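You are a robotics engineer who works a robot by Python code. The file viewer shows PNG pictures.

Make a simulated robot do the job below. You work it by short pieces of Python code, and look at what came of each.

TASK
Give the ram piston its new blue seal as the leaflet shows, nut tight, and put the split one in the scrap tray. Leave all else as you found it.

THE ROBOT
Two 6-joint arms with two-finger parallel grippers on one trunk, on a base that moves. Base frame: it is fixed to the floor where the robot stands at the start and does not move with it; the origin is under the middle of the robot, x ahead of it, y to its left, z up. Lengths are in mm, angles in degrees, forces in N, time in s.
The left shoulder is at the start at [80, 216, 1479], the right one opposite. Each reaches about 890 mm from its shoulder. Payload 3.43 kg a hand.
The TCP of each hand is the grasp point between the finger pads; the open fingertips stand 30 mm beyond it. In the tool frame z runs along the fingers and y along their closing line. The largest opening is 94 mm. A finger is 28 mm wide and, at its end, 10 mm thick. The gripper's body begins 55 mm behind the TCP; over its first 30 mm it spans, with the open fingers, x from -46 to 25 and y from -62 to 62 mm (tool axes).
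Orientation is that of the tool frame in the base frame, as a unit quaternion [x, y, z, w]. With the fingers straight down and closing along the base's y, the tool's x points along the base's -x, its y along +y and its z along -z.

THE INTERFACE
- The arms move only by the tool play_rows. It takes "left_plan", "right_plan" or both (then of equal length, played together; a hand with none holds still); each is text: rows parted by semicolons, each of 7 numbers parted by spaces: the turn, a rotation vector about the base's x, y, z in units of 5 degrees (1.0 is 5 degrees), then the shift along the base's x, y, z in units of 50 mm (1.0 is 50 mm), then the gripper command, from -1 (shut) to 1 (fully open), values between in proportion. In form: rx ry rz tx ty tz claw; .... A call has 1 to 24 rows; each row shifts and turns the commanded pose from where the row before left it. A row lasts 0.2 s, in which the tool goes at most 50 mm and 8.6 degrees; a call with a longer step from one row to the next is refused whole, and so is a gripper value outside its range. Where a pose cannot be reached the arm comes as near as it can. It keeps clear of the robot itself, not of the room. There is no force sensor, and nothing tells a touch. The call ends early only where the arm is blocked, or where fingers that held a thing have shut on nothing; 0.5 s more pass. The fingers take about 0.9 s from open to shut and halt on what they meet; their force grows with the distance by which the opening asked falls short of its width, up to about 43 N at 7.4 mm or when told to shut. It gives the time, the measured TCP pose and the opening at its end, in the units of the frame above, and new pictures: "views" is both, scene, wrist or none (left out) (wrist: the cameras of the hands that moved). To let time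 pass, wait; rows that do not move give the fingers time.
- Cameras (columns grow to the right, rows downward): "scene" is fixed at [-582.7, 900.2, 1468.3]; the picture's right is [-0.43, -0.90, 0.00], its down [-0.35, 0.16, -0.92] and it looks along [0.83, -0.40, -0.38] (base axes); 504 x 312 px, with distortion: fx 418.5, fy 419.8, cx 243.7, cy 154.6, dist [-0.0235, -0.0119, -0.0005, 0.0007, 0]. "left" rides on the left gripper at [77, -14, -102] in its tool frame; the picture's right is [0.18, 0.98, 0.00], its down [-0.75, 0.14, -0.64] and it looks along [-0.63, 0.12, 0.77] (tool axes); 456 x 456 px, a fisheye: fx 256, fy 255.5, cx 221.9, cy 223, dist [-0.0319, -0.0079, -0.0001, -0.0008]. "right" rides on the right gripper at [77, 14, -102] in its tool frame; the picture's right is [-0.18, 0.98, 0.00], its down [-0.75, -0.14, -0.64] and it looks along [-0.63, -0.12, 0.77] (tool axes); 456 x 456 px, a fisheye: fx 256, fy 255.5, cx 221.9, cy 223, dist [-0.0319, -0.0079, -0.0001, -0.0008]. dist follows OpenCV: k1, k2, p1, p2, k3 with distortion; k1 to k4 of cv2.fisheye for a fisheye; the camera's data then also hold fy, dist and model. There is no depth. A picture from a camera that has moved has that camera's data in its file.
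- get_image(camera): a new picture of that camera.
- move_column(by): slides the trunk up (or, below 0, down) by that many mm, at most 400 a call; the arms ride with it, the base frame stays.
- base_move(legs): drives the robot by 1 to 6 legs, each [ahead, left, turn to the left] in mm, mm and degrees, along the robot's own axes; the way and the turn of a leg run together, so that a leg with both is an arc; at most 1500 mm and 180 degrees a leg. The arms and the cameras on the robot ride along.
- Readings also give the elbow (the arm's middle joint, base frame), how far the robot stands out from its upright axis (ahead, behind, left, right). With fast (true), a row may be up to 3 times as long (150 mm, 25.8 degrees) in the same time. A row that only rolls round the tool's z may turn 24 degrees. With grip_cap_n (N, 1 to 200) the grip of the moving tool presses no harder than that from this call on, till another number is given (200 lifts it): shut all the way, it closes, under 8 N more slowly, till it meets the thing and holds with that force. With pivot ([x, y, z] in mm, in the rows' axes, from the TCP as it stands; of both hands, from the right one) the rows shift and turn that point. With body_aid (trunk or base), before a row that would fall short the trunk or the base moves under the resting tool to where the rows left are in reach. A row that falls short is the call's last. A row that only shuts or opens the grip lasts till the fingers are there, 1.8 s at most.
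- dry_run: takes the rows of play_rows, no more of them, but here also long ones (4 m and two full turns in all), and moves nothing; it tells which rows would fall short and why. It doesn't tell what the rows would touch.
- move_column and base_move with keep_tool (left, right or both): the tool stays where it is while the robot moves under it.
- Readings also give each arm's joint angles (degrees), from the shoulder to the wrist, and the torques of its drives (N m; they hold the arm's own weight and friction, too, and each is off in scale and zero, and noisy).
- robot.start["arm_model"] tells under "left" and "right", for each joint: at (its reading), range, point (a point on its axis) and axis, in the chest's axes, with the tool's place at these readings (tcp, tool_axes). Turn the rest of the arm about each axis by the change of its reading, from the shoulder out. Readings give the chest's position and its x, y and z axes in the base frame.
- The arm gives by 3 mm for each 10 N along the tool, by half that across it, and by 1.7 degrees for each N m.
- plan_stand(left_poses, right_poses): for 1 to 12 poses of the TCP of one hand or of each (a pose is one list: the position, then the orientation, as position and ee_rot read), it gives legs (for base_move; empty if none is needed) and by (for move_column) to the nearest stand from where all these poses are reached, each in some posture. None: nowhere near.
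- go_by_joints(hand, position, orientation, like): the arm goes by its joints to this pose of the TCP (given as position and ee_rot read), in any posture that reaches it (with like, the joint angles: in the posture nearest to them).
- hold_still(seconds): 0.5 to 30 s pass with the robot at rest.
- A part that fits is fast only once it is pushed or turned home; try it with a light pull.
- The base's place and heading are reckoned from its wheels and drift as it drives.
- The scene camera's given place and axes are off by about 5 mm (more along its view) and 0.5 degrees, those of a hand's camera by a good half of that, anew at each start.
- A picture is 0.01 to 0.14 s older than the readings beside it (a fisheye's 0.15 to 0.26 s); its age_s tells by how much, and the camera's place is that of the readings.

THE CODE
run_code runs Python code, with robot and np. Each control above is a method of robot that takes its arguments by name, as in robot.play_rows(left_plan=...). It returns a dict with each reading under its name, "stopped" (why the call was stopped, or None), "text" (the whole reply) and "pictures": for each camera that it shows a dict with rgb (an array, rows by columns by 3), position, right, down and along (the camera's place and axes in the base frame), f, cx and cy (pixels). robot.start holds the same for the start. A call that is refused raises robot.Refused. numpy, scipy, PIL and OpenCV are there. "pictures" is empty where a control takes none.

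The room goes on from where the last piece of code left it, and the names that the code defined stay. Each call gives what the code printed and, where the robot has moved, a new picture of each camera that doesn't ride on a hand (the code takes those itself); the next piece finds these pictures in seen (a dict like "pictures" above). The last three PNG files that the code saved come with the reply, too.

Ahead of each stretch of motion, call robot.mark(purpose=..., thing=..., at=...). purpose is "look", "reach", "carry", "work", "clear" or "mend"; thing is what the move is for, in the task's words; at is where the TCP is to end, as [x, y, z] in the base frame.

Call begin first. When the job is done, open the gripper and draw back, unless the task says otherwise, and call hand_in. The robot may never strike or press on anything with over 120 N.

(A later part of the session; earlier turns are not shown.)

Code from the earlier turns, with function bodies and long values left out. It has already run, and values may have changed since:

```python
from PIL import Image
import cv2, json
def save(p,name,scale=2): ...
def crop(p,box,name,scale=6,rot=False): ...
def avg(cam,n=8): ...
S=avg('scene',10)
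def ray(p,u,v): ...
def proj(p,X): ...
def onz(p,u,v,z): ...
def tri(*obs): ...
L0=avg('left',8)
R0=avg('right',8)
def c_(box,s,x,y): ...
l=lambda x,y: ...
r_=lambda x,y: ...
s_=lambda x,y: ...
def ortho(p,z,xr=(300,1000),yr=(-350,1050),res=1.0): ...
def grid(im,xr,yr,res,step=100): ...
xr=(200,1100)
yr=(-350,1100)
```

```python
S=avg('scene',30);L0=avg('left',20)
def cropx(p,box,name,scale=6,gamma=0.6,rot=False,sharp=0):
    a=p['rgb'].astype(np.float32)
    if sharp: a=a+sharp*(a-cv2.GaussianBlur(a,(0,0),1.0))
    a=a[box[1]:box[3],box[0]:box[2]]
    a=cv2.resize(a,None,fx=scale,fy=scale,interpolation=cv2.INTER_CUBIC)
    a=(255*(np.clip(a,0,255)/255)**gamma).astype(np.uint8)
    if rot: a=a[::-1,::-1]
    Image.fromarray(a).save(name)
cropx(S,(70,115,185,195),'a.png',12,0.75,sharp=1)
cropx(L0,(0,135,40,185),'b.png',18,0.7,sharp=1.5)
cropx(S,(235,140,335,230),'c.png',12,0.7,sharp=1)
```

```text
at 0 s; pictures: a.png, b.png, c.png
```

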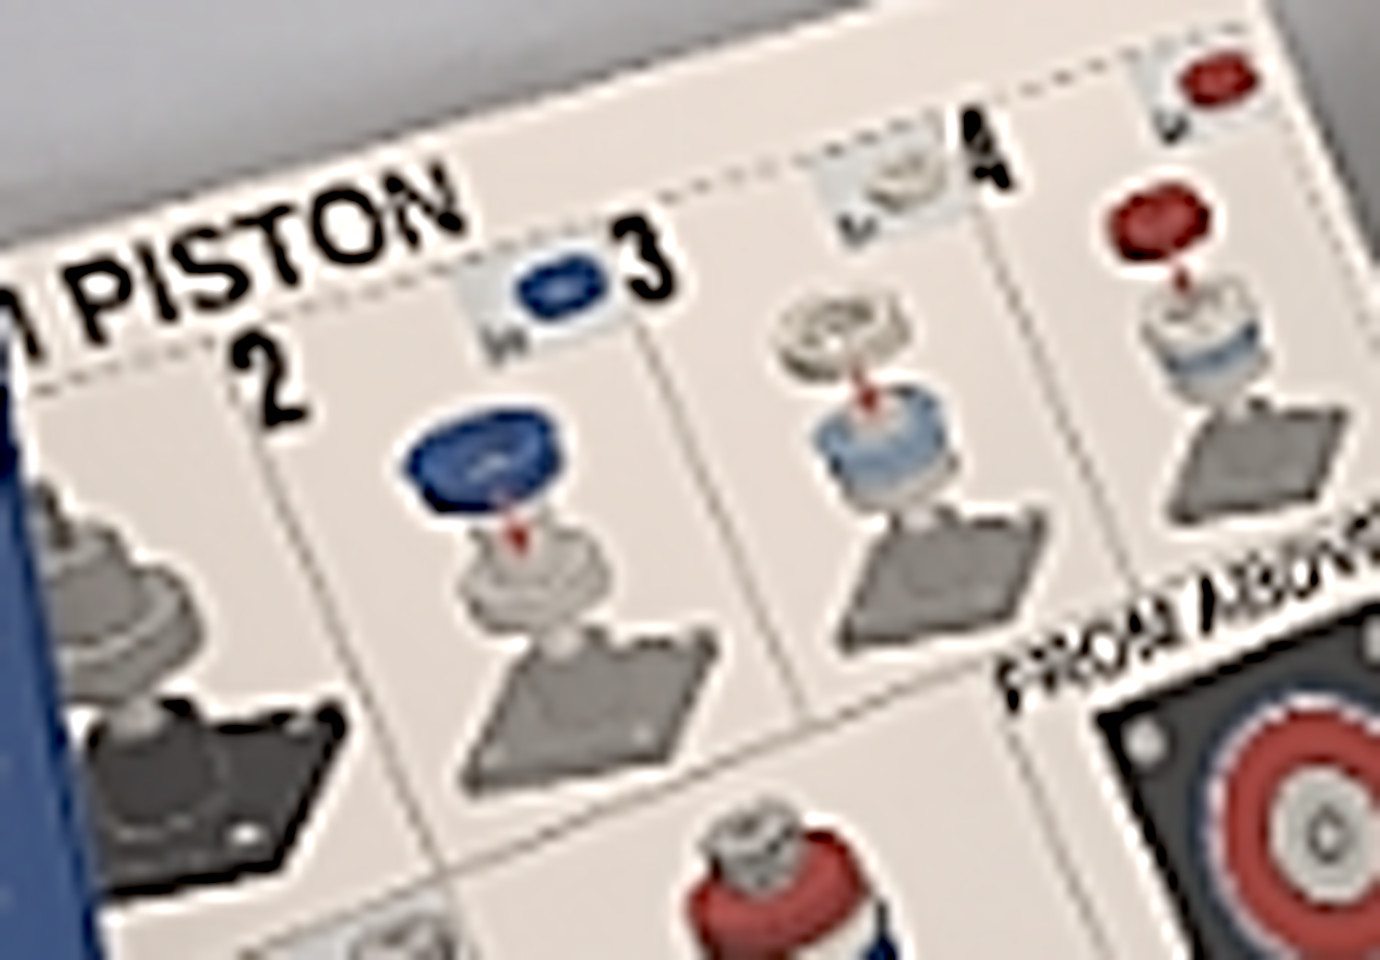

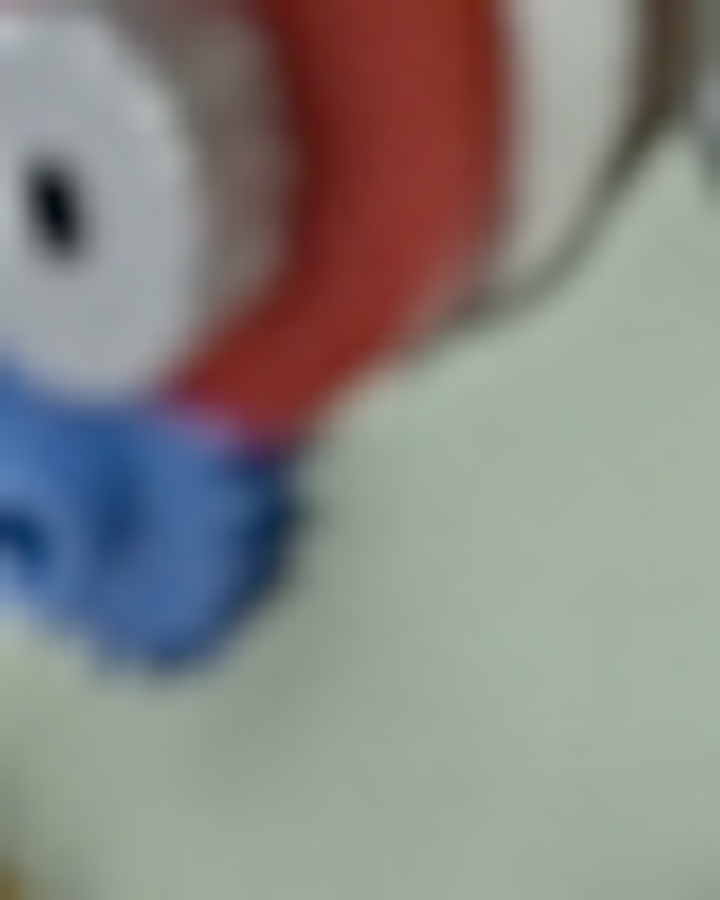

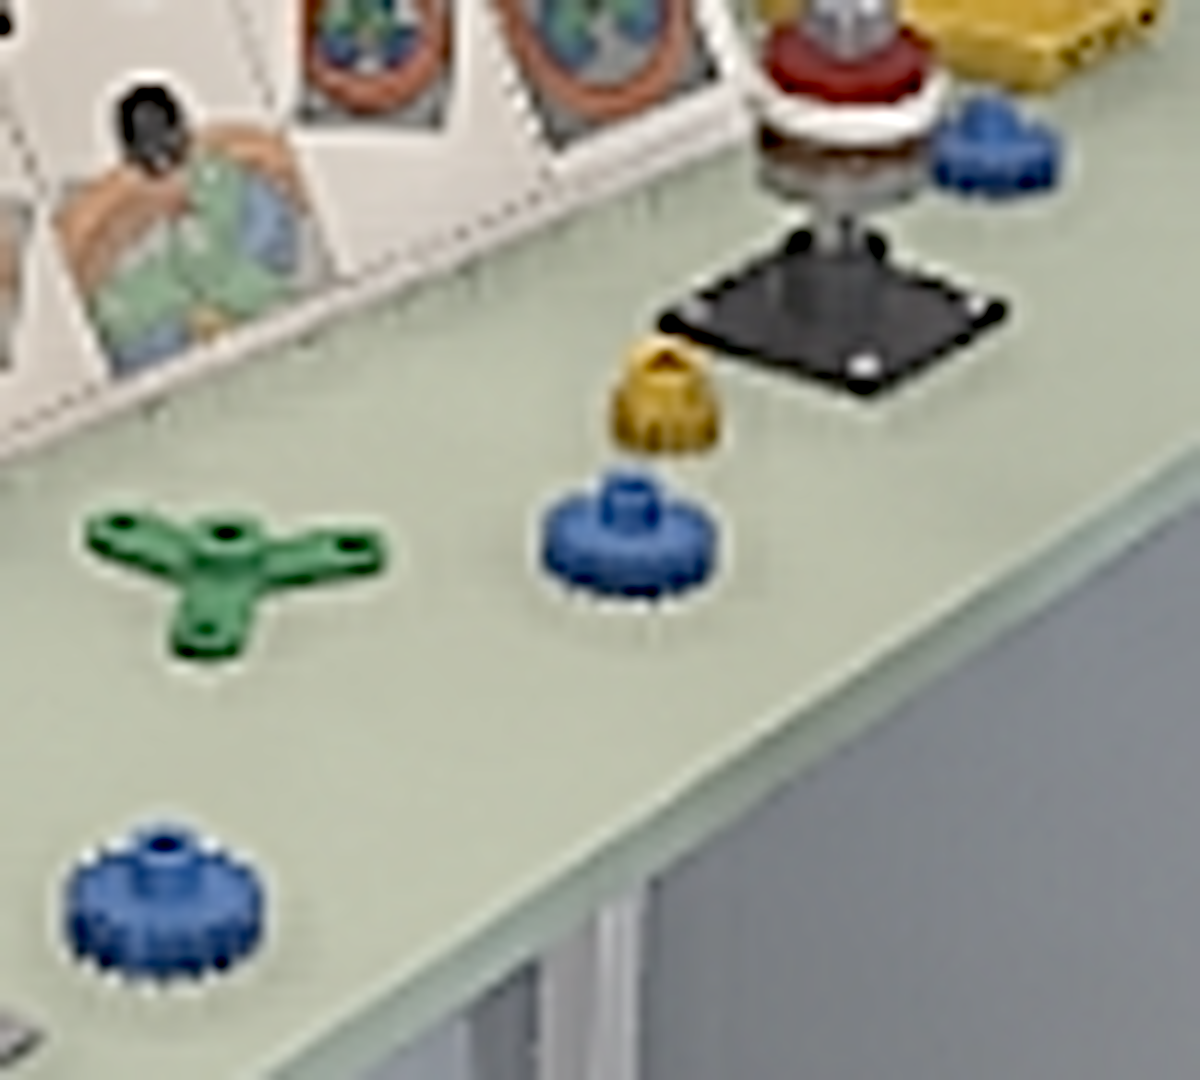

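```python
from scipy.spatial.transform import Rotation as Rot
DOWN=Rot.from_quat([0,1,0,0])
def Ry(yaw,tilt=0): return Rot.from_euler('z',yaw,degrees=True)*Rot.from_euler('y',-tilt,degrees=True)*DOWN
st=robot.get_image(camera='scene')
CMD={h:dict(p=np.array(robot.start[h+'_position']),yaw=0.,tilt=0.,g=1.) for h in('left','right')}
def gap2g(w): return float(np.clip(w/47.-1,-1,1))
def pose(r,h):
    R=Rot.from_quat(r[h+'_ee_rot']); e=(R*DOWN.inv()).as_euler('ZYX',degrees=True)
    return np.array(r[h+'_position']),e.round(2)
def show(r,h):
    p,e=pose(r,h); print(h,'t',r['clock'],'p',p,'ypr',e,'gap',r[h+'_finger_gap'],'cmd',CMD[h]['p'].round(1),CMD[h]['yaw'],'stop',r['stopped']); print('   q',r[h+'_joint angles'],'tau',r[h+'_joint torques'])
def rows(h,way,state=None):
    # way: list of dict(p,yaw,tilt,g,n)
    c=dict(state or CMD[h]); out=[]
    for w in way:
        t=dict(c); t.update({k:v for k,v in w.items() if k in('p','yaw','tilt','g')}); t['p']=np.array(t['p'],float)
        d=np.linalg.norm(t['p']-c['p']); a=np.hypot(t['yaw']-c['yaw'],t['tilt']-c['tilt'])
        n=w.get('n') or max(1,int(np.ceil(d/w.get('v',35))),int(np.ceil(a/w.get('w',8))))
        for i in range(n):
            f0,f1=i/n,(i+1)/n; L=lambda k,f:c[k]+(t[k]-c[k])*f
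            rv=(Ry(L('yaw',f1),L('tilt',f1))*Ry(L('yaw',f0),L('tilt',f0)).inv()).as_rotvec(degrees=True)/5
            out.append(list(rv)+list((t['p']-c['p'])/n/50)+[L('g',f1)])
        c=t
    return out,c
def txt(R): return ';'.join(' '.join('%.5f'%x for x in r) for r in R)
def go(h,*way,**kw):
    global last
    R,c=rows(h,way)
    for i in range(0,len(R),24):
        last=robot.play_rows(**{h+'_plan':txt(R[i:i+24])},**kw)
        if last['stopped']: print('STOPPED',last['text']); break
    CMD[h]=c; show(last,h); return last
def dry(h,*way):
    R,c=rows(h,way); r=robot.dry_run(**{h+'_plan':txt(R)}); print(r['text'])
LOG=[]
def snap(h,n=6,name='a.png'):
    p=avg(h,n); p['tcp']=np.array(last[h+'_position']); p['rot']=Rot.from_quat(last[h+'_ee_rot']); p['hand']=h; p['gap']=last[h+'_finger_gap']; LOG.append(p); save(p,name); print('snap',len(LOG)-1); return p
for p,h in((L0,'left'),(R0,'right')):
    p['tcp']=np.array(robot.start[h+'_position']);p['rot']=DOWN;p['hand']=h;p['gap']=94;LOG.append(p)
robot.mark(purpose='reach',thing='nut of the ram piston',at=[597,83,950])
go('left',dict(p=[592,150,1025],yaw=-35,g=gap2g(70)))
snap('left')
```

```text
left t 1.9 p [ 592.9  149.1 1025.8] ypr [-35.02   0.14   0.07] gap 69.9 cmd [ 592.  150. 1025.] -35 stop None
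   q [-7.4, 27.8, 0.0, 78.9, -0.2, -106.6, -27.8] tau [0.28, 18.19, -1.37, 10.95, 0.0, -0.12, 0.12]
snap 2
at 2 s; pictures: scene, a.png
```

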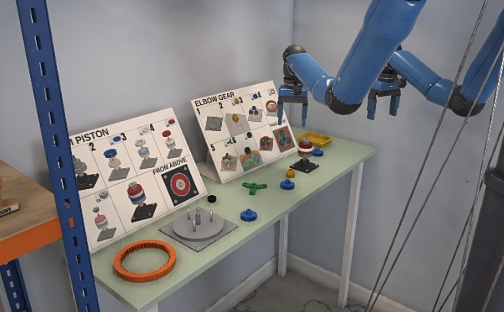

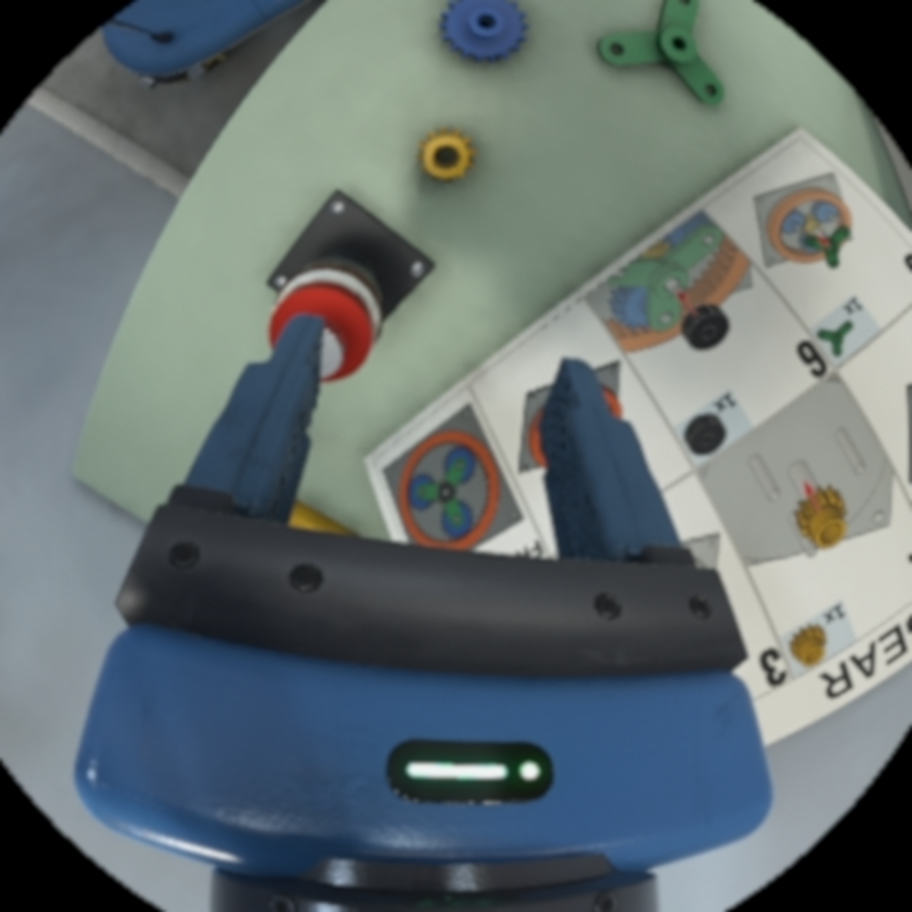

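```python
S2=avg('scene',20)
Image.fromarray(grid(ortho(LOG[2],823,xr,yr,1),xr,yr,1)).save('a.png')
cropx(S2,(180,70,390,200),'b.png',7,0.7,sharp=.5)
cropx(S2,(0,0,504,312),'c.png',3,0.6,sharp=.5)
```

```text
at 2 s; pictures: a.png, b.png, c.png
```

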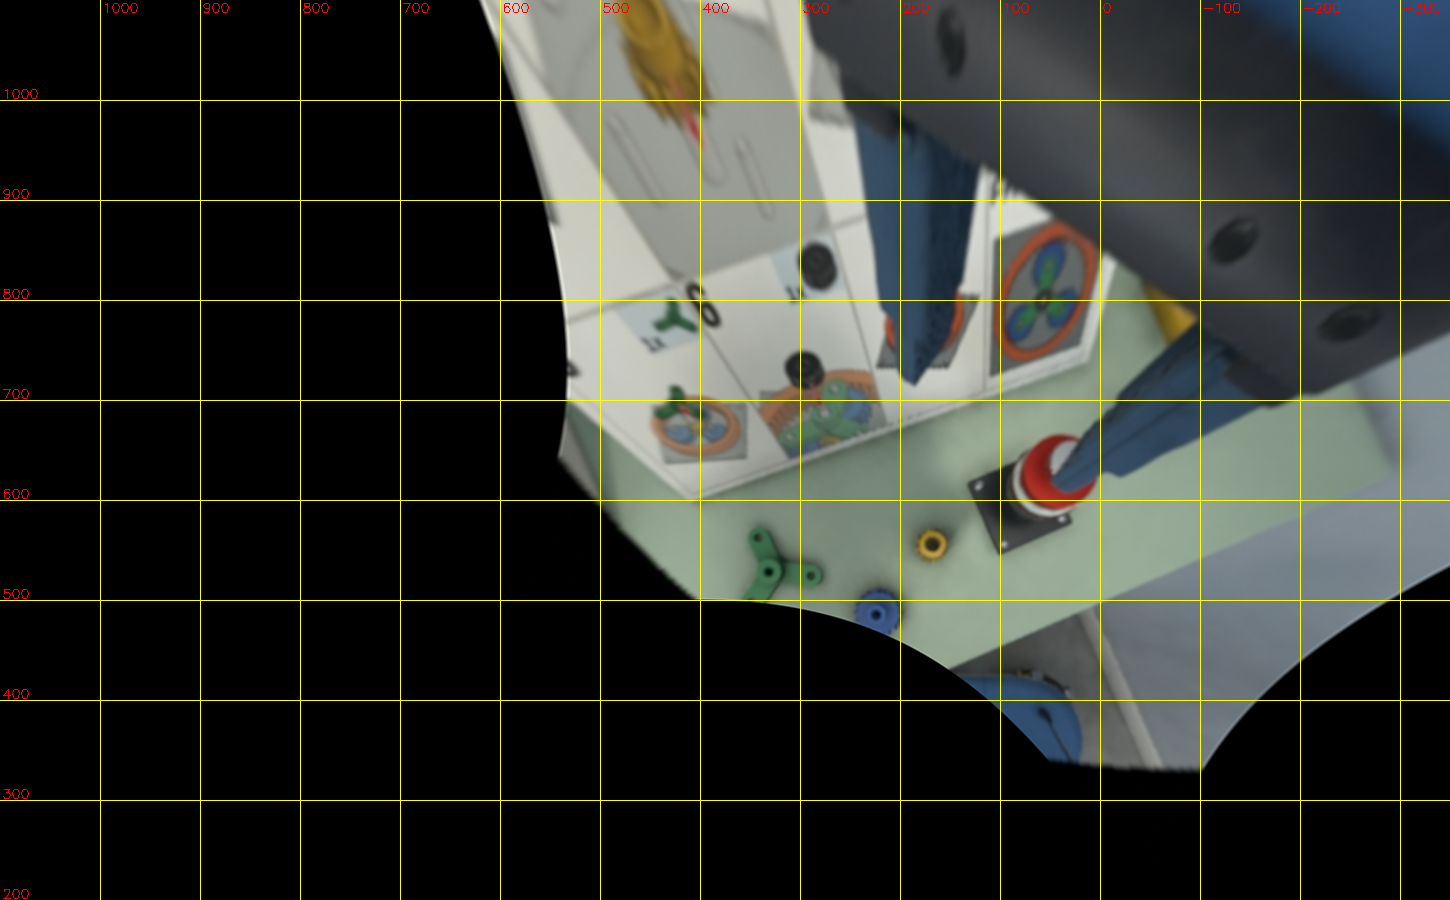

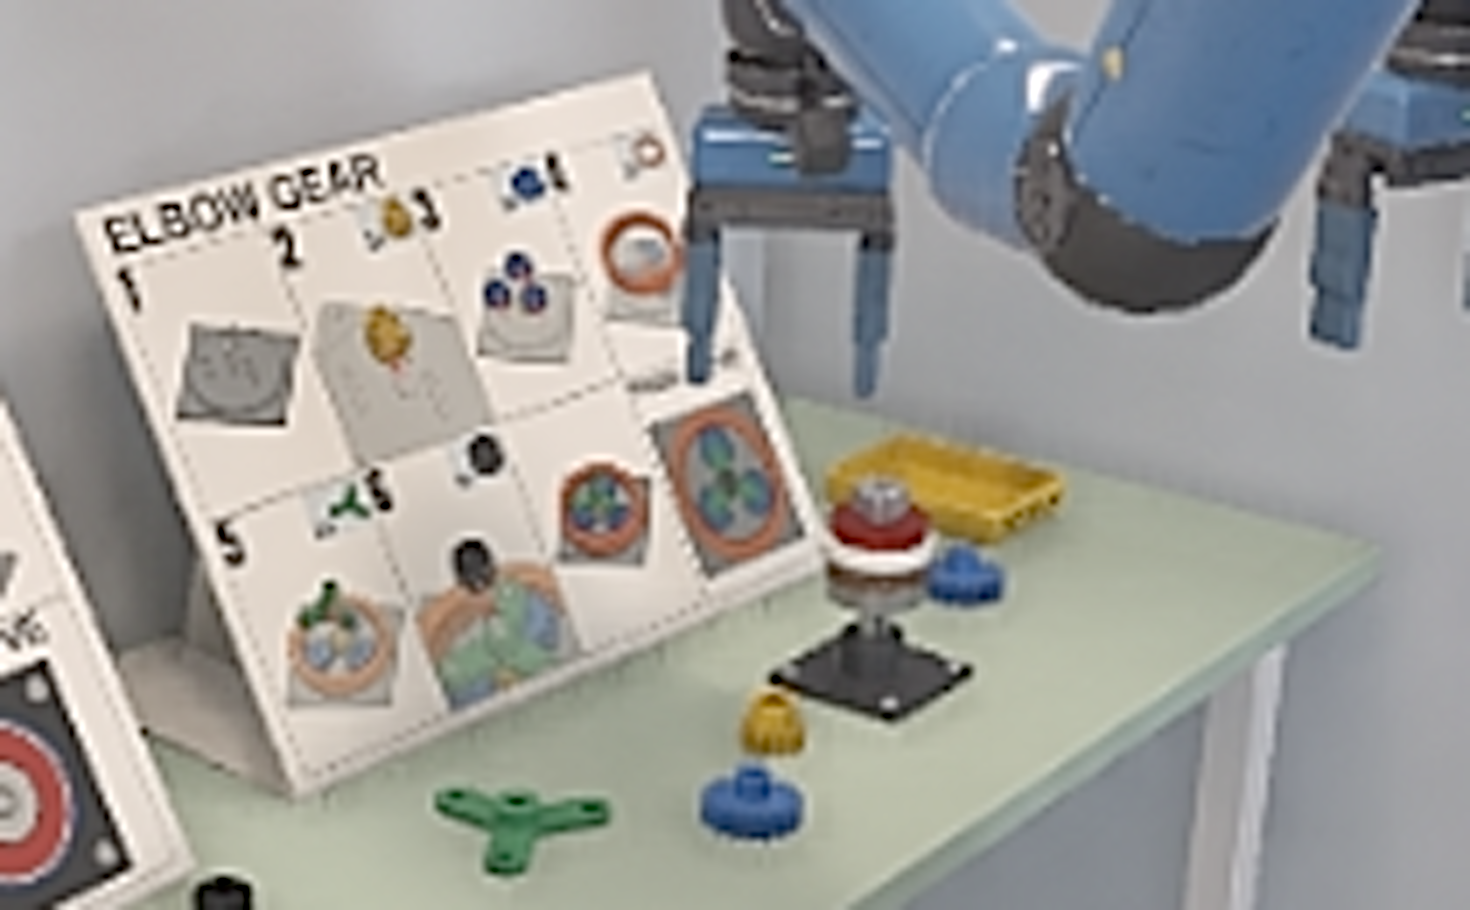

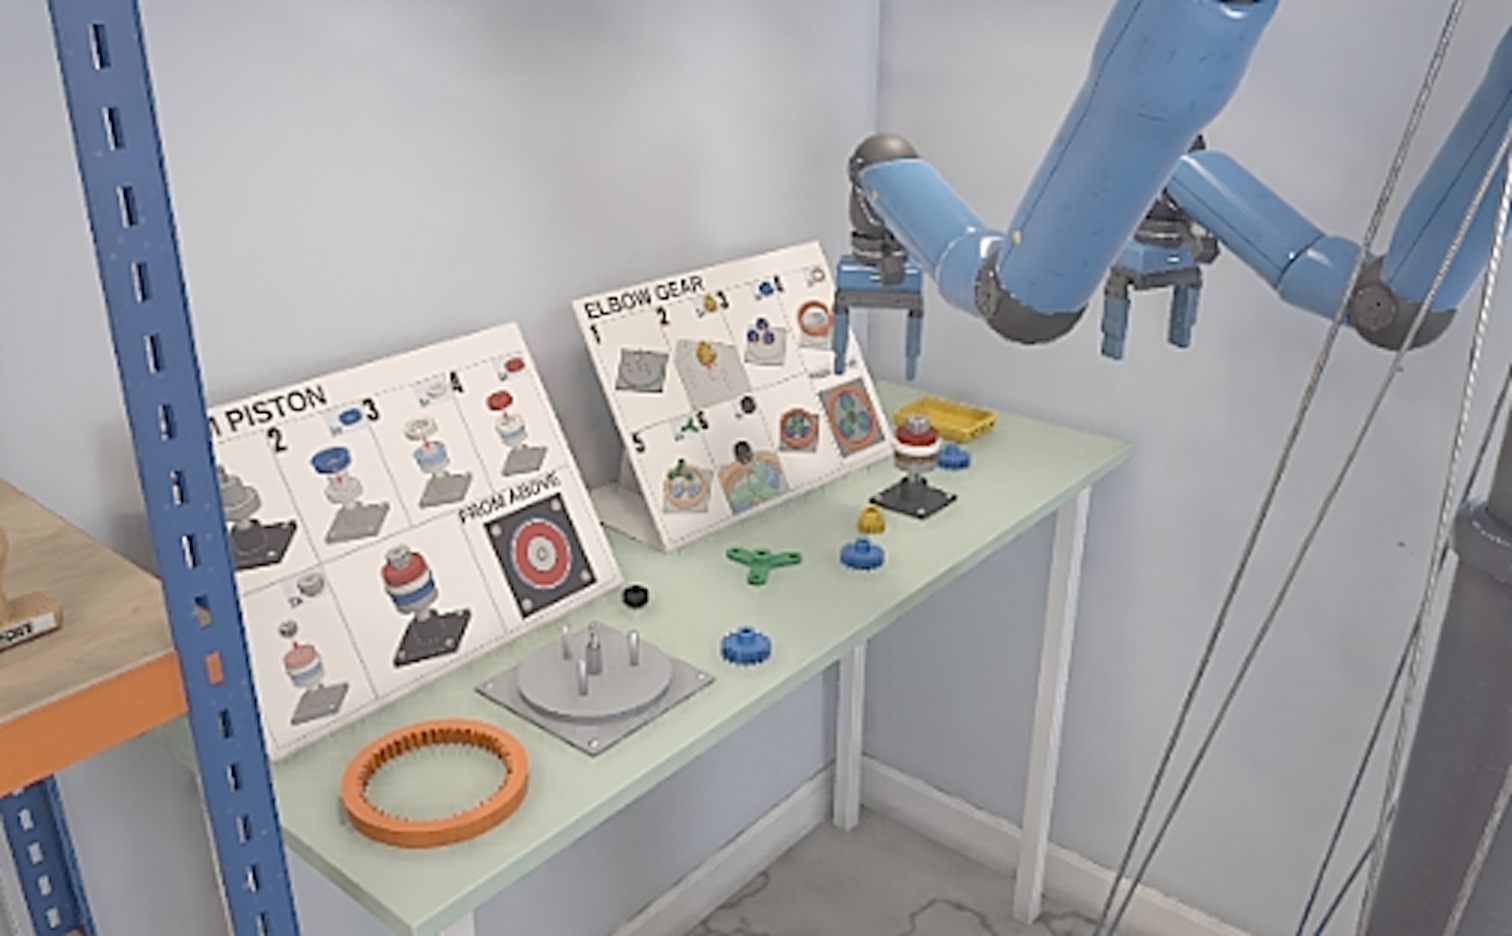

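```python
robot.mark(purpose='look',thing='new blue seal',at=[590,-150,1025])
go('right',dict(p=[590,-150,1025],yaw=25,tilt=22))
snap('right')
```

```text
right t 3.4 p [ 590.7 -148.4 1026.1] ypr [ 24.84 -21.93  -0.11] gap 93.9 cmd [ 590. -150. 1025.] 25 stop None
   q [-4.6, 15.3, 0.0, 95.2, 7.3, -89.8, -19.0] tau [-0.57, 13.56, 0.17, 7.24, 0.03, 0.63, 0.35]
snap 3
at 3 s; pictures: scene, a.png
```

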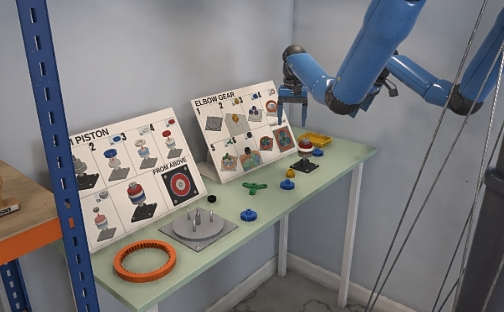

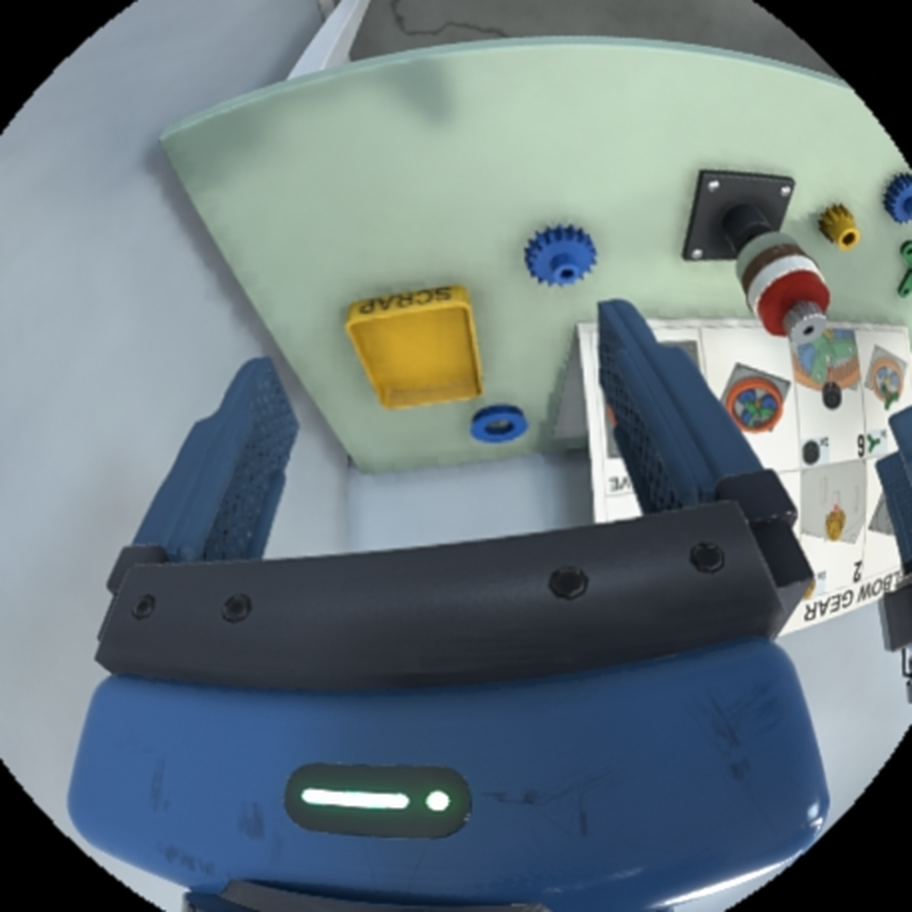

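```python
p=LOG[3]
x2=(450,1050);y2=(-350,300)
Image.fromarray(grid(ortho(p,822,x2,y2,.5),x2,y2,.5,50)).save('a.png')
cropx(p,(165,135,310,270),'b.png',8,0.8)
cropx(p,(330,75,440,185),'c.png',10,0.8)
```

```text
at 3 s; pictures: a.png, b.png, c.png
```

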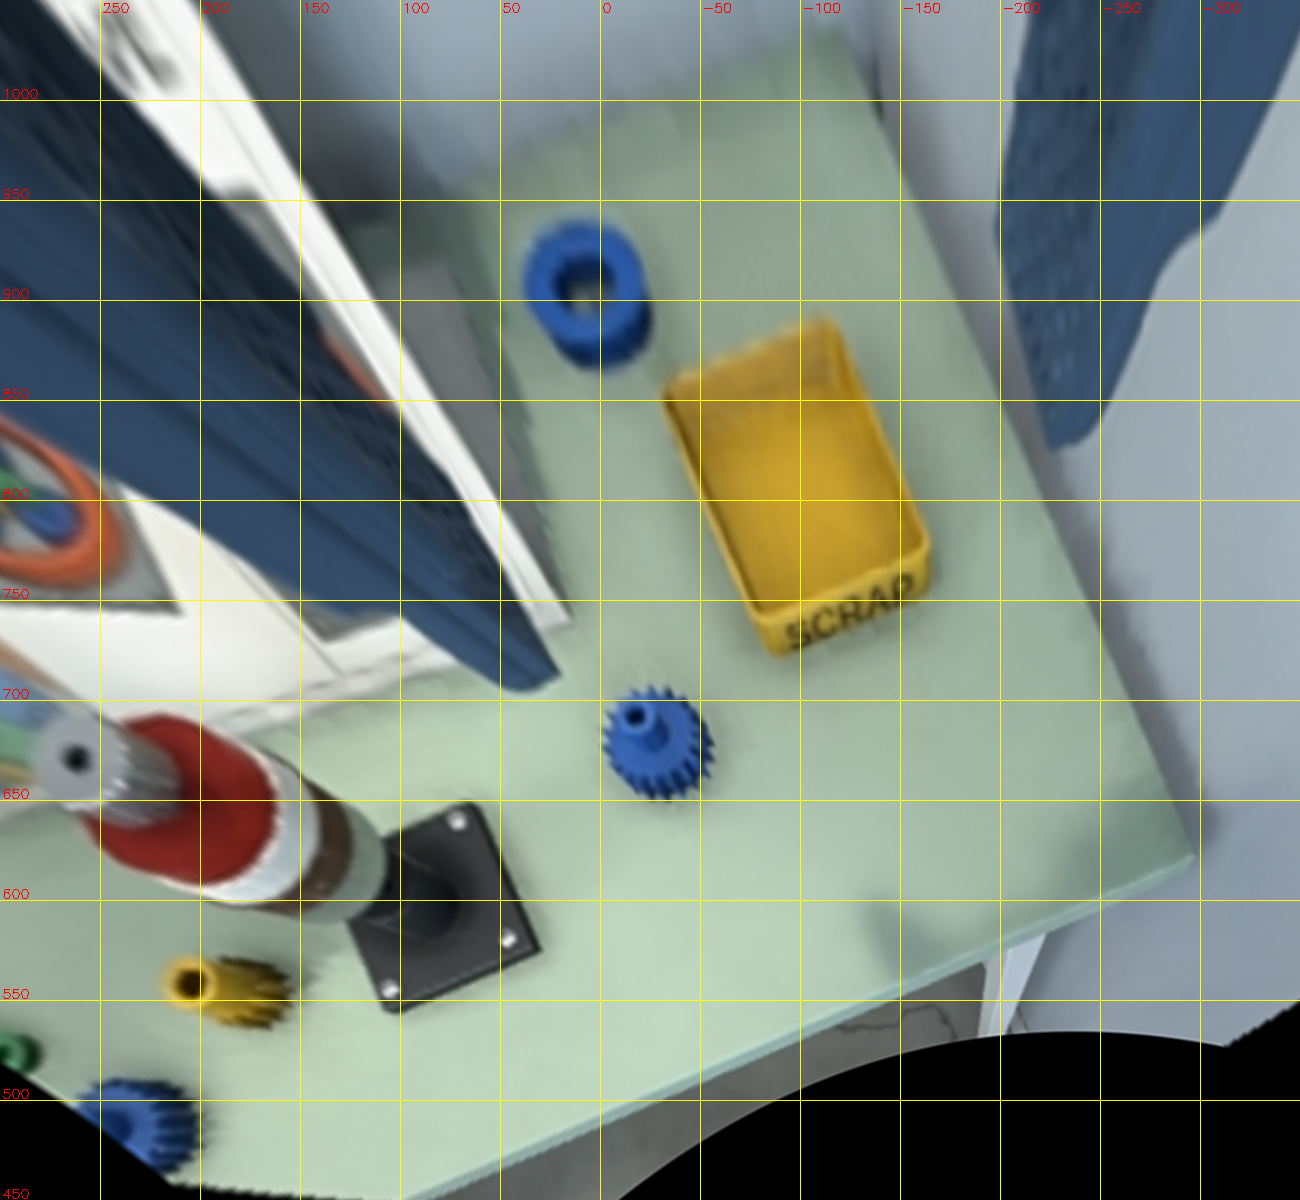

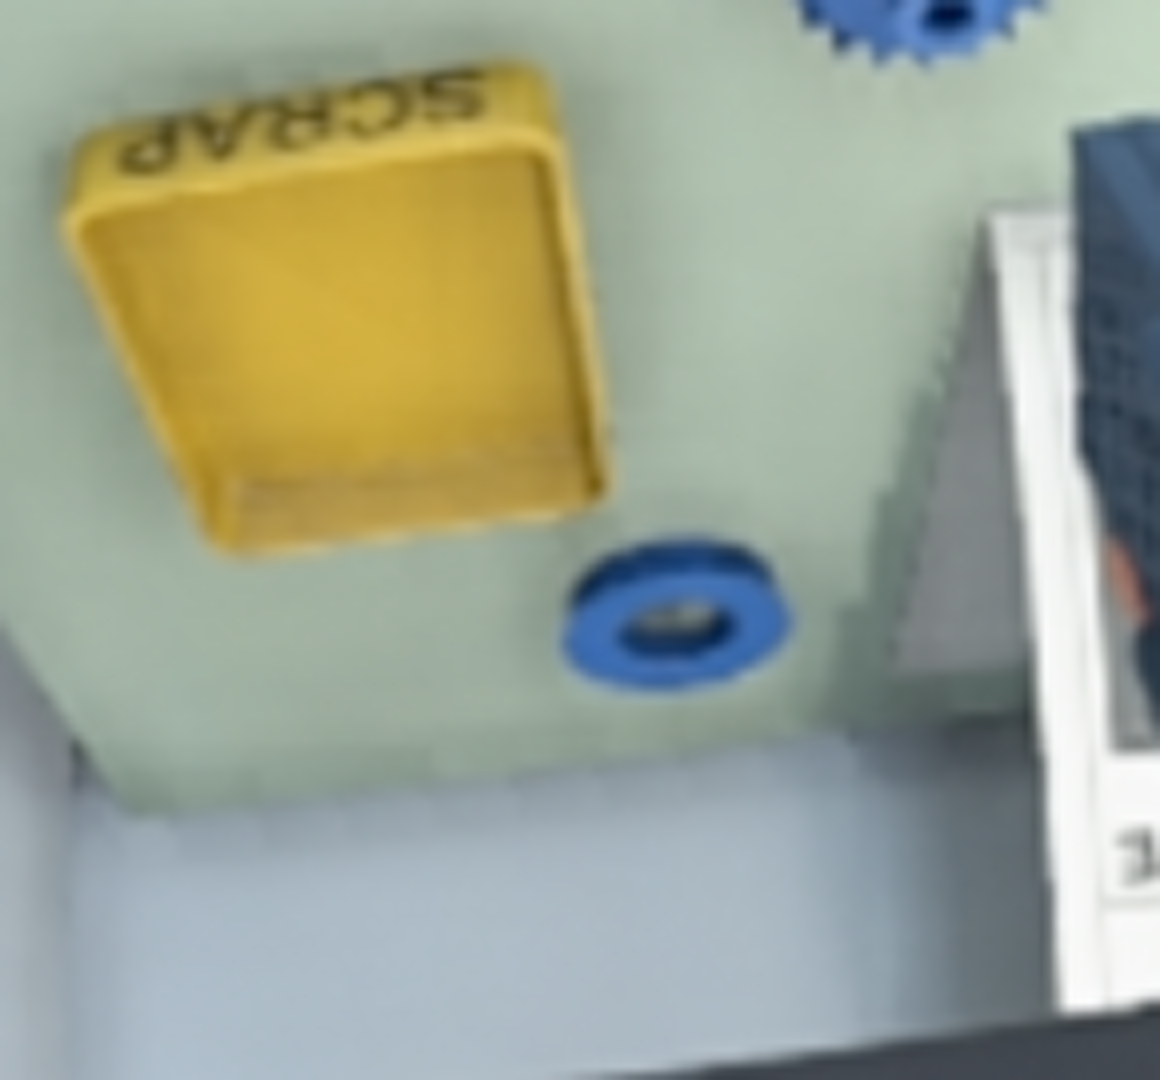

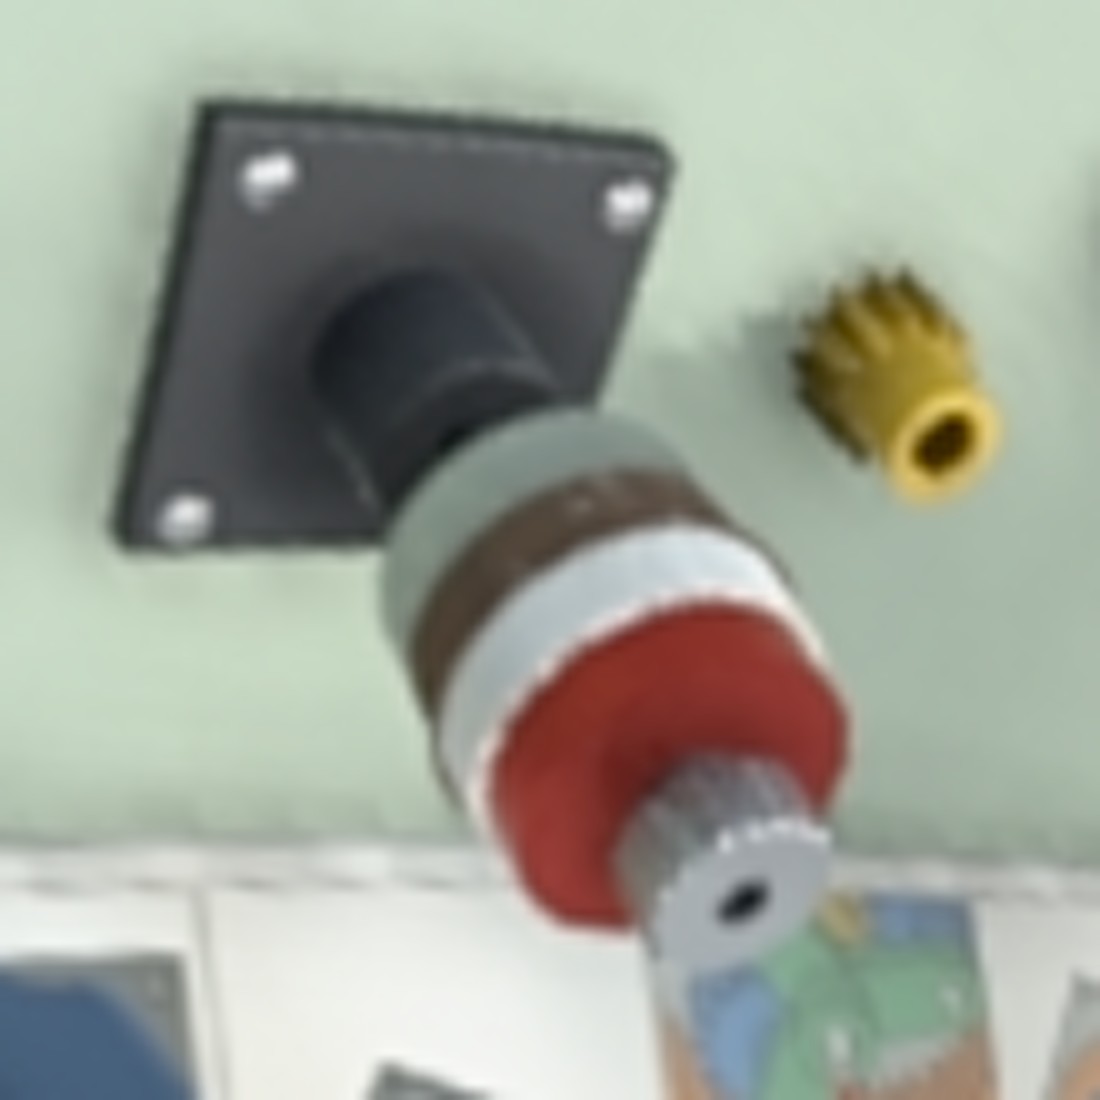

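```python
from scipy.optimize import least_squares
AM=robot.start['arm_model']
def fk(h,q):
    m=AM[h]; R=Rot.identity(); t=np.zeros(3); pts=[]
    for i in range(7):
        a=np.array(m['axis'][i]); c=np.array(m['point'][i]); pts.append(R.apply(c)+t)
        Ri=Rot.from_rotvec(a*np.radians(q[i]-m['at'][i])); t=t+R.apply(c-Ri.apply(c)); R=R*Ri
    return R.apply(m['tcp'])+t,R*Rot.from_matrix(np.array(m['tool_axes']).T),pts
def ik(h,p,R,base):
    bx,by,hd,cz=base; B=Rot.from_euler('z',hd,degrees=True); p=B.inv().apply(np.array(p)-[bx,by,cz]); R=B.inv()*R
    def f(q):
        a,b,_=fk(h,q); return np.r_[a-p,(b*R.inv()).as_rotvec()*200,q[2]]
    s=least_squares(f,AM[h]['at']); return s.x.round(0),round(np.linalg.norm(s.fun),1)
TH=23.7; ed=np.array([np.cos(np.radians(TH)),np.sin(np.radians(TH)),0]); es=np.array([-ed[1],ed[0],0])
ds=lambda X:np.array([np.dot(X,ed),np.dot(X,es),X[2]]).round(1)
for d,s,cz in [(190,-60,1440),(200,-60,1450)]:
    b=d*ed+s*es; base=(b[0],b[1],TH,cz); print(base)
    for h,p_,y in [('right',[890,0,853],110),('right',[890,0,920],110),('right',[790,-100,860],110),('right',[597,83,985],110),('right',[597,83,910],110),('right',[560,-50,853],110),('right',[560,-50,985],110),('left',[597,83,985],0),('left',[480,300,985],0),('left',[592,150,1025],-35)]:
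        print(h,p_,ik(h,p_,Ry(y),base))
# leaflet top right corner
print(ray(S2,273,80))
for z in (1060,1080,1100): print(ds(onz(S2,273,80,z)))
print(robot.plan_stand(right_poses=[[890,0,853]+list(Ry(110).as_quat()),[597,83,985]+list(Ry(110).as_quat()),[560,-50,853]+list(Ry(110).as_quat())],left_poses=[[597,83,950]+list(Ry(0).as_quat())])['text'])
```

```text
(np.float64(198.0927593338742), np.float64(21.43032196425876), 23.7, 1440)
right [890, 0, 853] (array([  9.,  39.,   0.,  35.,  -0., -74., -95.]), np.float64(0.0))
right [890, 0, 920] (array([  9.,  34.,  -0.,  56.,  -0., -90., -95.]), np.float64(0.0))
right [790, -100, 860] (array([  18.,   13.,    0.,   79.,   -0.,  -91., -104.]), np.float64(0.0))
right [597, 83, 985] (array([ -20.,   -1.,    0.,  118.,   -0., -117.,  -66.]), np.float64(0.0))
right [597, 83, 910] (array([ -20.,   -4.,    0.,  107.,   -0., -104.,  -66.]), np.float64(0.0))
right [560, -50, 853] (array([ -1., -21.,   0., 112.,  -0., -91., -85.]), np.float64(0.0))
right [560, -50, 985] (array([  -1.,  -18.,   -0.,  134.,   -0., -116.,  -85.]), np.float64(0.0))
left [597, 83, 985] (array([ -46.,   16.,   -0.,   96.,    0., -112.,   22.]), np.float64(0.0))
left [480, 300, 985] (array([ -14.,   -6.,   -0.,  123.,    0., -118.,   -9.]), np.float64(0.0))
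left [592, 150, 1025] (array([ -38.,   15.,    0.,  106.,    0., -121.,  -21.]), np.float64(0.0))
(np.float64(207.24938526726982), np.float64(25.44979973081835), 23.7, 1450)
right [890, 0, 853] (array([  9.,  37.,   0.,  37.,  -0., -74., -95.]), np.float64(0.0))
right [890, 0, 920] (array([  9.,  32.,   0.,  58.,  -0., -90., -95.]), np.float64(0.0))
right [790, -100, 860] (array([  18.,   11.,    0.,   79.,   -0.,  -90., -105.]), np.float64(0.0))
right [597, 83, 985] (array([ -20.,   -3.,    0.,  119.,   -0., -116.,  -66.]), np.float64(0.0))
right [597, 83, 910] (array([ -20.,   -6.,    0.,  107.,   -0., -102.,  -66.]), np.float64(0.0))
right [560, -50, 853] (array([ -1., -22.,  -0., 111.,  -0., -89., -85.]), np.float64(0.0))
right [560, -50, 985] (array([  -1.,  -21.,   -0.,  134.,   -0., -113.,  -85.]), np.float64(0.0))
left [597, 83, 985] (array([ -47.,   15.,   -0.,   96.,    0., -111.,   23.]), np.float64(0.0))
left [480, 300, 985] (array([ -15.,   -8.,   -0.,  123.,    0., -116.,   -9.]), np.float64(0.0))
left [592, 150, 1025] (array([ -38.,   13.,   -0.,  107.,    0., -120.,  -20.]), np.float64(0.0))
(array([-582.7,  900.2, 1468.3]), array([ 0.84952878, -0.48198514, -0.21445553]))
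[ 940.4 -431.9 1060. ]
[ 886.  -358.9 1080. ]
[ 831.5 -285.9 1100. ]
legs: [[300.0, 0.0, 0.0], [0.0, 0.0, 30.0]]
by: 0.0
at 3 s; pictures: scene
```

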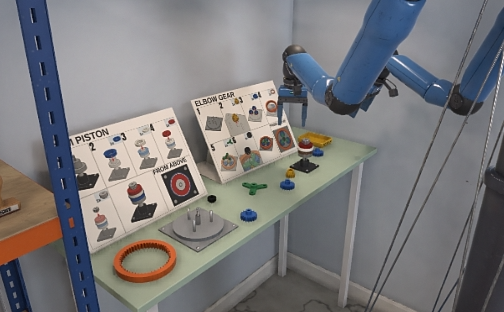

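```python
robot.mark(purpose='reach',thing='nut of the ram piston',at=[597,83,990])
go('left',dict(p=[597,83,992],yaw=-85,g=gap2g(60)))
snap('left',name='a.png')
last=robot.base_move(legs=[[217,5,24]],keep_tool='both'); print(last['text'])
snap('left',name='b.png'); snap('right',name='c.png')
show(last,'left');show(last,'right')
```

```text
left t 5.8 p [597.6  82.7 993. ] ypr [-85.06   0.     0.  ] gap 60.5 cmd [597.  83. 992.] -85 stop None
   q [-14.4, 30.0, 0.0, 69.2, 0.1, -99.2, -70.6] tau [-0.3, 20.07, -1.46, 10.99, -0.14, -0.17, 0.15]
snap 4
clock: 9.6
left_position: [597.5, 79.3, 993.5]
left_ee_rot: [0.676, 0.737, 0.001, 0.002]
left_finger_gap: 60.5
left_joint angles: [-37.7, 18.7, 0.0, 87.2, -0.1, -105.7, -63.4]
left_joint torques: [0.11, 16.74, -1.37, 10.52, -0.14, -0.19, 0.13]
left_elbow: [304.1, 196.4, 1147.6]
right_position: [590.3, -152.8, 1024.5]
right_ee_rot: [-0.21, 0.959, 0.042, 0.188]
right_finger_gap: 93.9
right_joint angles: [21.4, -16.2, 0.0, 130.0, 11.1, -94.3, -27.5]
right_joint torques: [-0.82, 3.64, 0.07, 6.58, 0.07, 0.57, 0.35]
right_elbow: [216.7, -154.3, 1121.5]
trunk travel left (down, up): [-811.0, 29.0]
robot x, y, heading: [140.2, 23.7, 15.7]
stands out: [503.0, 400.0, 336.0, 379.0]
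chest position: [145.4, 22.2, 1479.6]
chest axes: [[0.9617, 0.274, 0.0002], [-0.274, 0.9617, 0.0001], [-0.0002, -0.0002, 1.0]]
cut short: leg 1
snap 5
snap 6
left t 9.6 p [597.5  79.3 993.5] ypr [-85.06  -0.09   0.24] gap 60.5 cmd [597.  83. 992.] -85 stop None
   q [-37.7, 18.7, 0.0, 87.2, -0.1, -105.7, -63.4] tau [0.11, 16.74, -1.37, 10.52, -0.14, -0.19, 0.13]
right t 9.6 p [ 590.3 -152.8 1024.5] ypr [ 24.68 -22.2    0.1 ] gap 93.9 cmd [ 590. -150. 1025.] 25 stop None
   q [21.4, -16.2, 0.0, 130.0, 11.1, -94.3, -27.5] tau [-0.82, 3.64, 0.07, 6.58, 0.07, 0.57, 0.35]
at 10 s; pictures: scene, a.png, b.png, c.png
```

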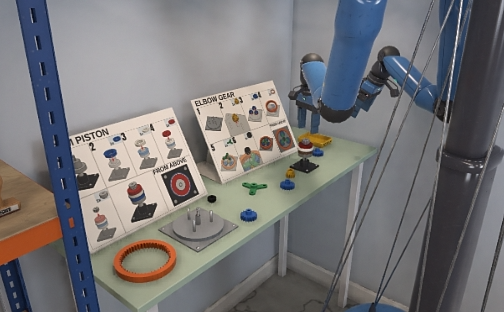

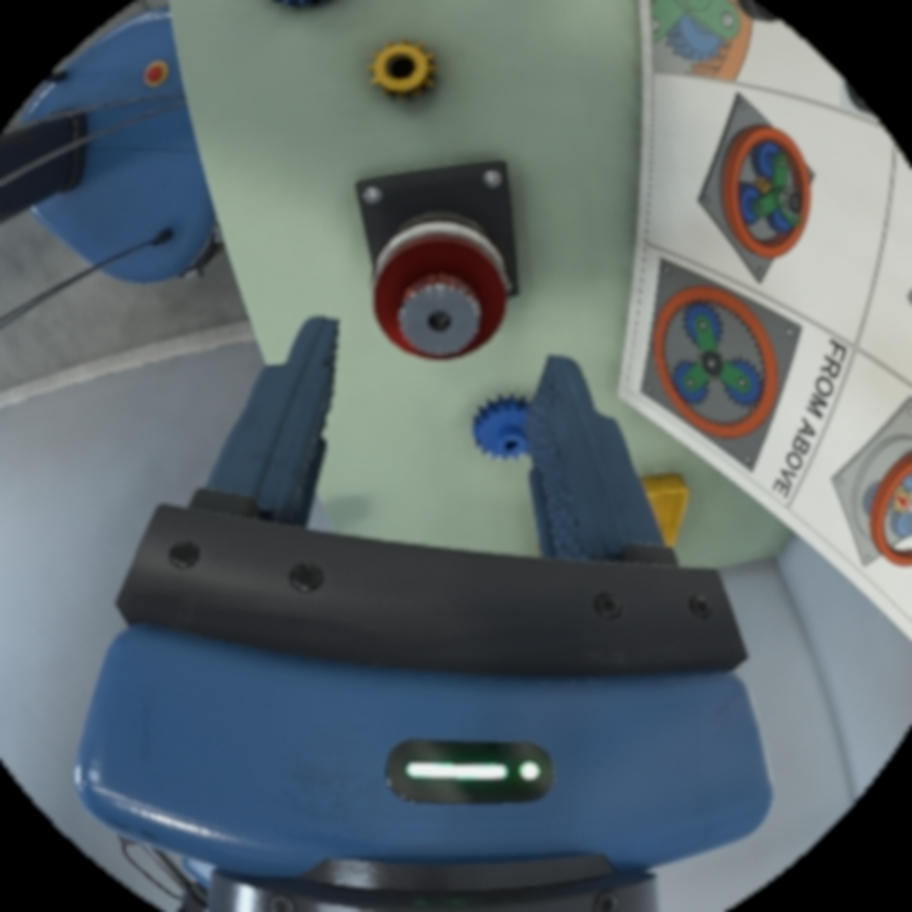

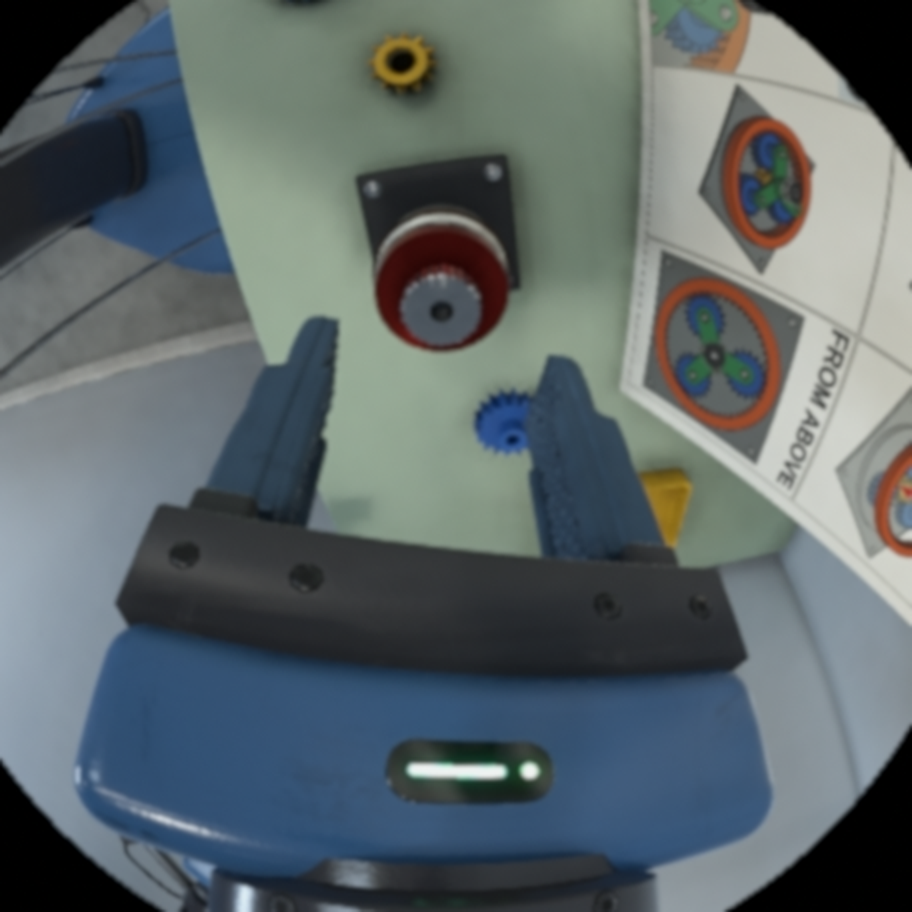

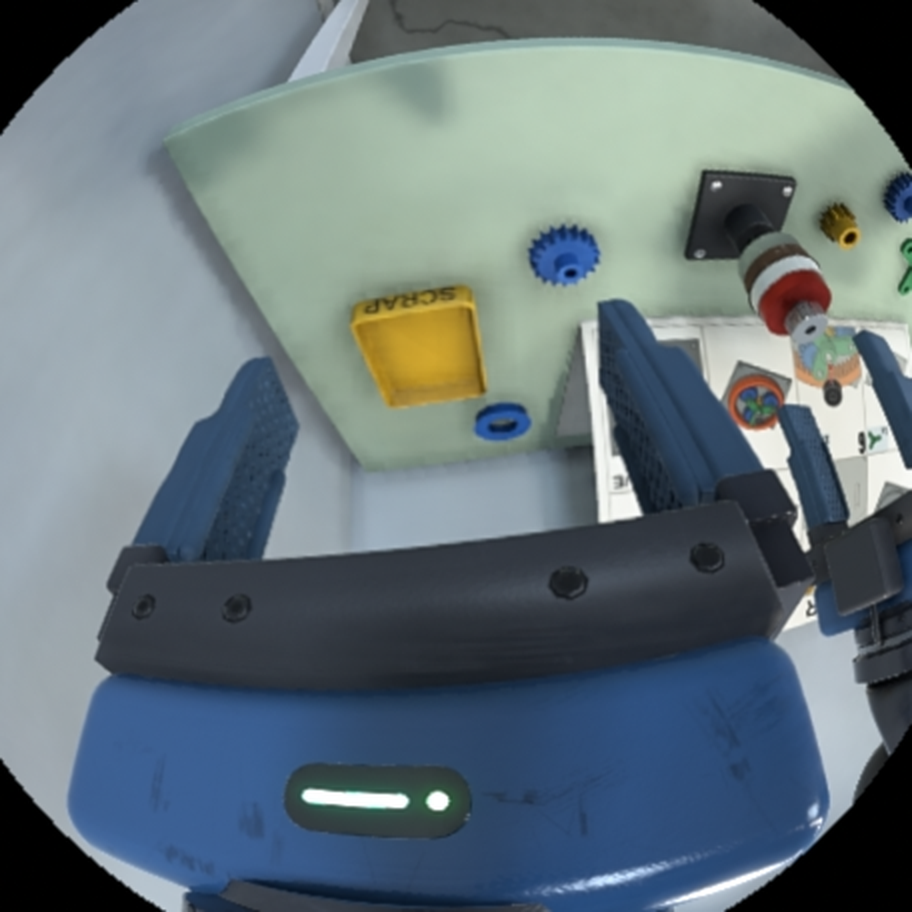

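```python
print(tri((LOG[2],135/2,37/2),(LOG[4],165/2,237/2)))
for z in (150,200,250,300): print(onz(LOG[4],165/2,237/2,z).round(),onz(LOG[2],135/2,37/2,z).round())
S3=avg('scene',10); cropx(S3,(250,0,504,312),'a.png',4,0.7)
# front-left wire in the start picture at table height
for uv in [(367,310),(400,225),(430,150),(460,70)]:
    o,d=ray(S,*uv); print(uv,[(o+d*(y-o[1])/d[1]).round() for y in (100,150,200)])
for cz in (1479,1400,1350):
    base=(145.4,22.2,15.9,cz); print(ik('right',[890,0,853],Ry(110),base))
```

```text
(array([281.9, -55.1, 588.7]), [26.6, 26.6])
[  81. -215.  150.] [  37. -274.  150.]
[ 108. -195.  200.] [  62. -251.  200.]
[ 134. -175.  250.] [  86. -228.  250.]
[ 160. -156.  300.] [ 111. -204.  300.]
(367, 310) [array([182., 100., 506.]), array([134., 150., 566.]), array([ 87., 200., 626.])]
(400, 225) [array([111., 100., 861.]), array([ 67., 150., 899.]), array([ 24., 200., 937.])]
(430, 150) [array([  60.,  100., 1097.]), array([  19.,  150., 1120.]), array([ -21.,  200., 1144.])]
(460, 70) [array([  20.,  100., 1295.]), array([ -17.,  150., 1306.]), array([ -55.,  200., 1317.])]
(array([  1.,  49.,  -0.,  12.,  -0., -51., -95.]), np.float64(58.3))
(array([  1.,  55.,  -0.,  12.,  -0., -63., -95.]), np.float64(25.0))
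(array([  1.,  59.,  -0.,  12.,  -0., -70., -95.]), np.float64(8.0))
at 10 s; pictures: a.png
```

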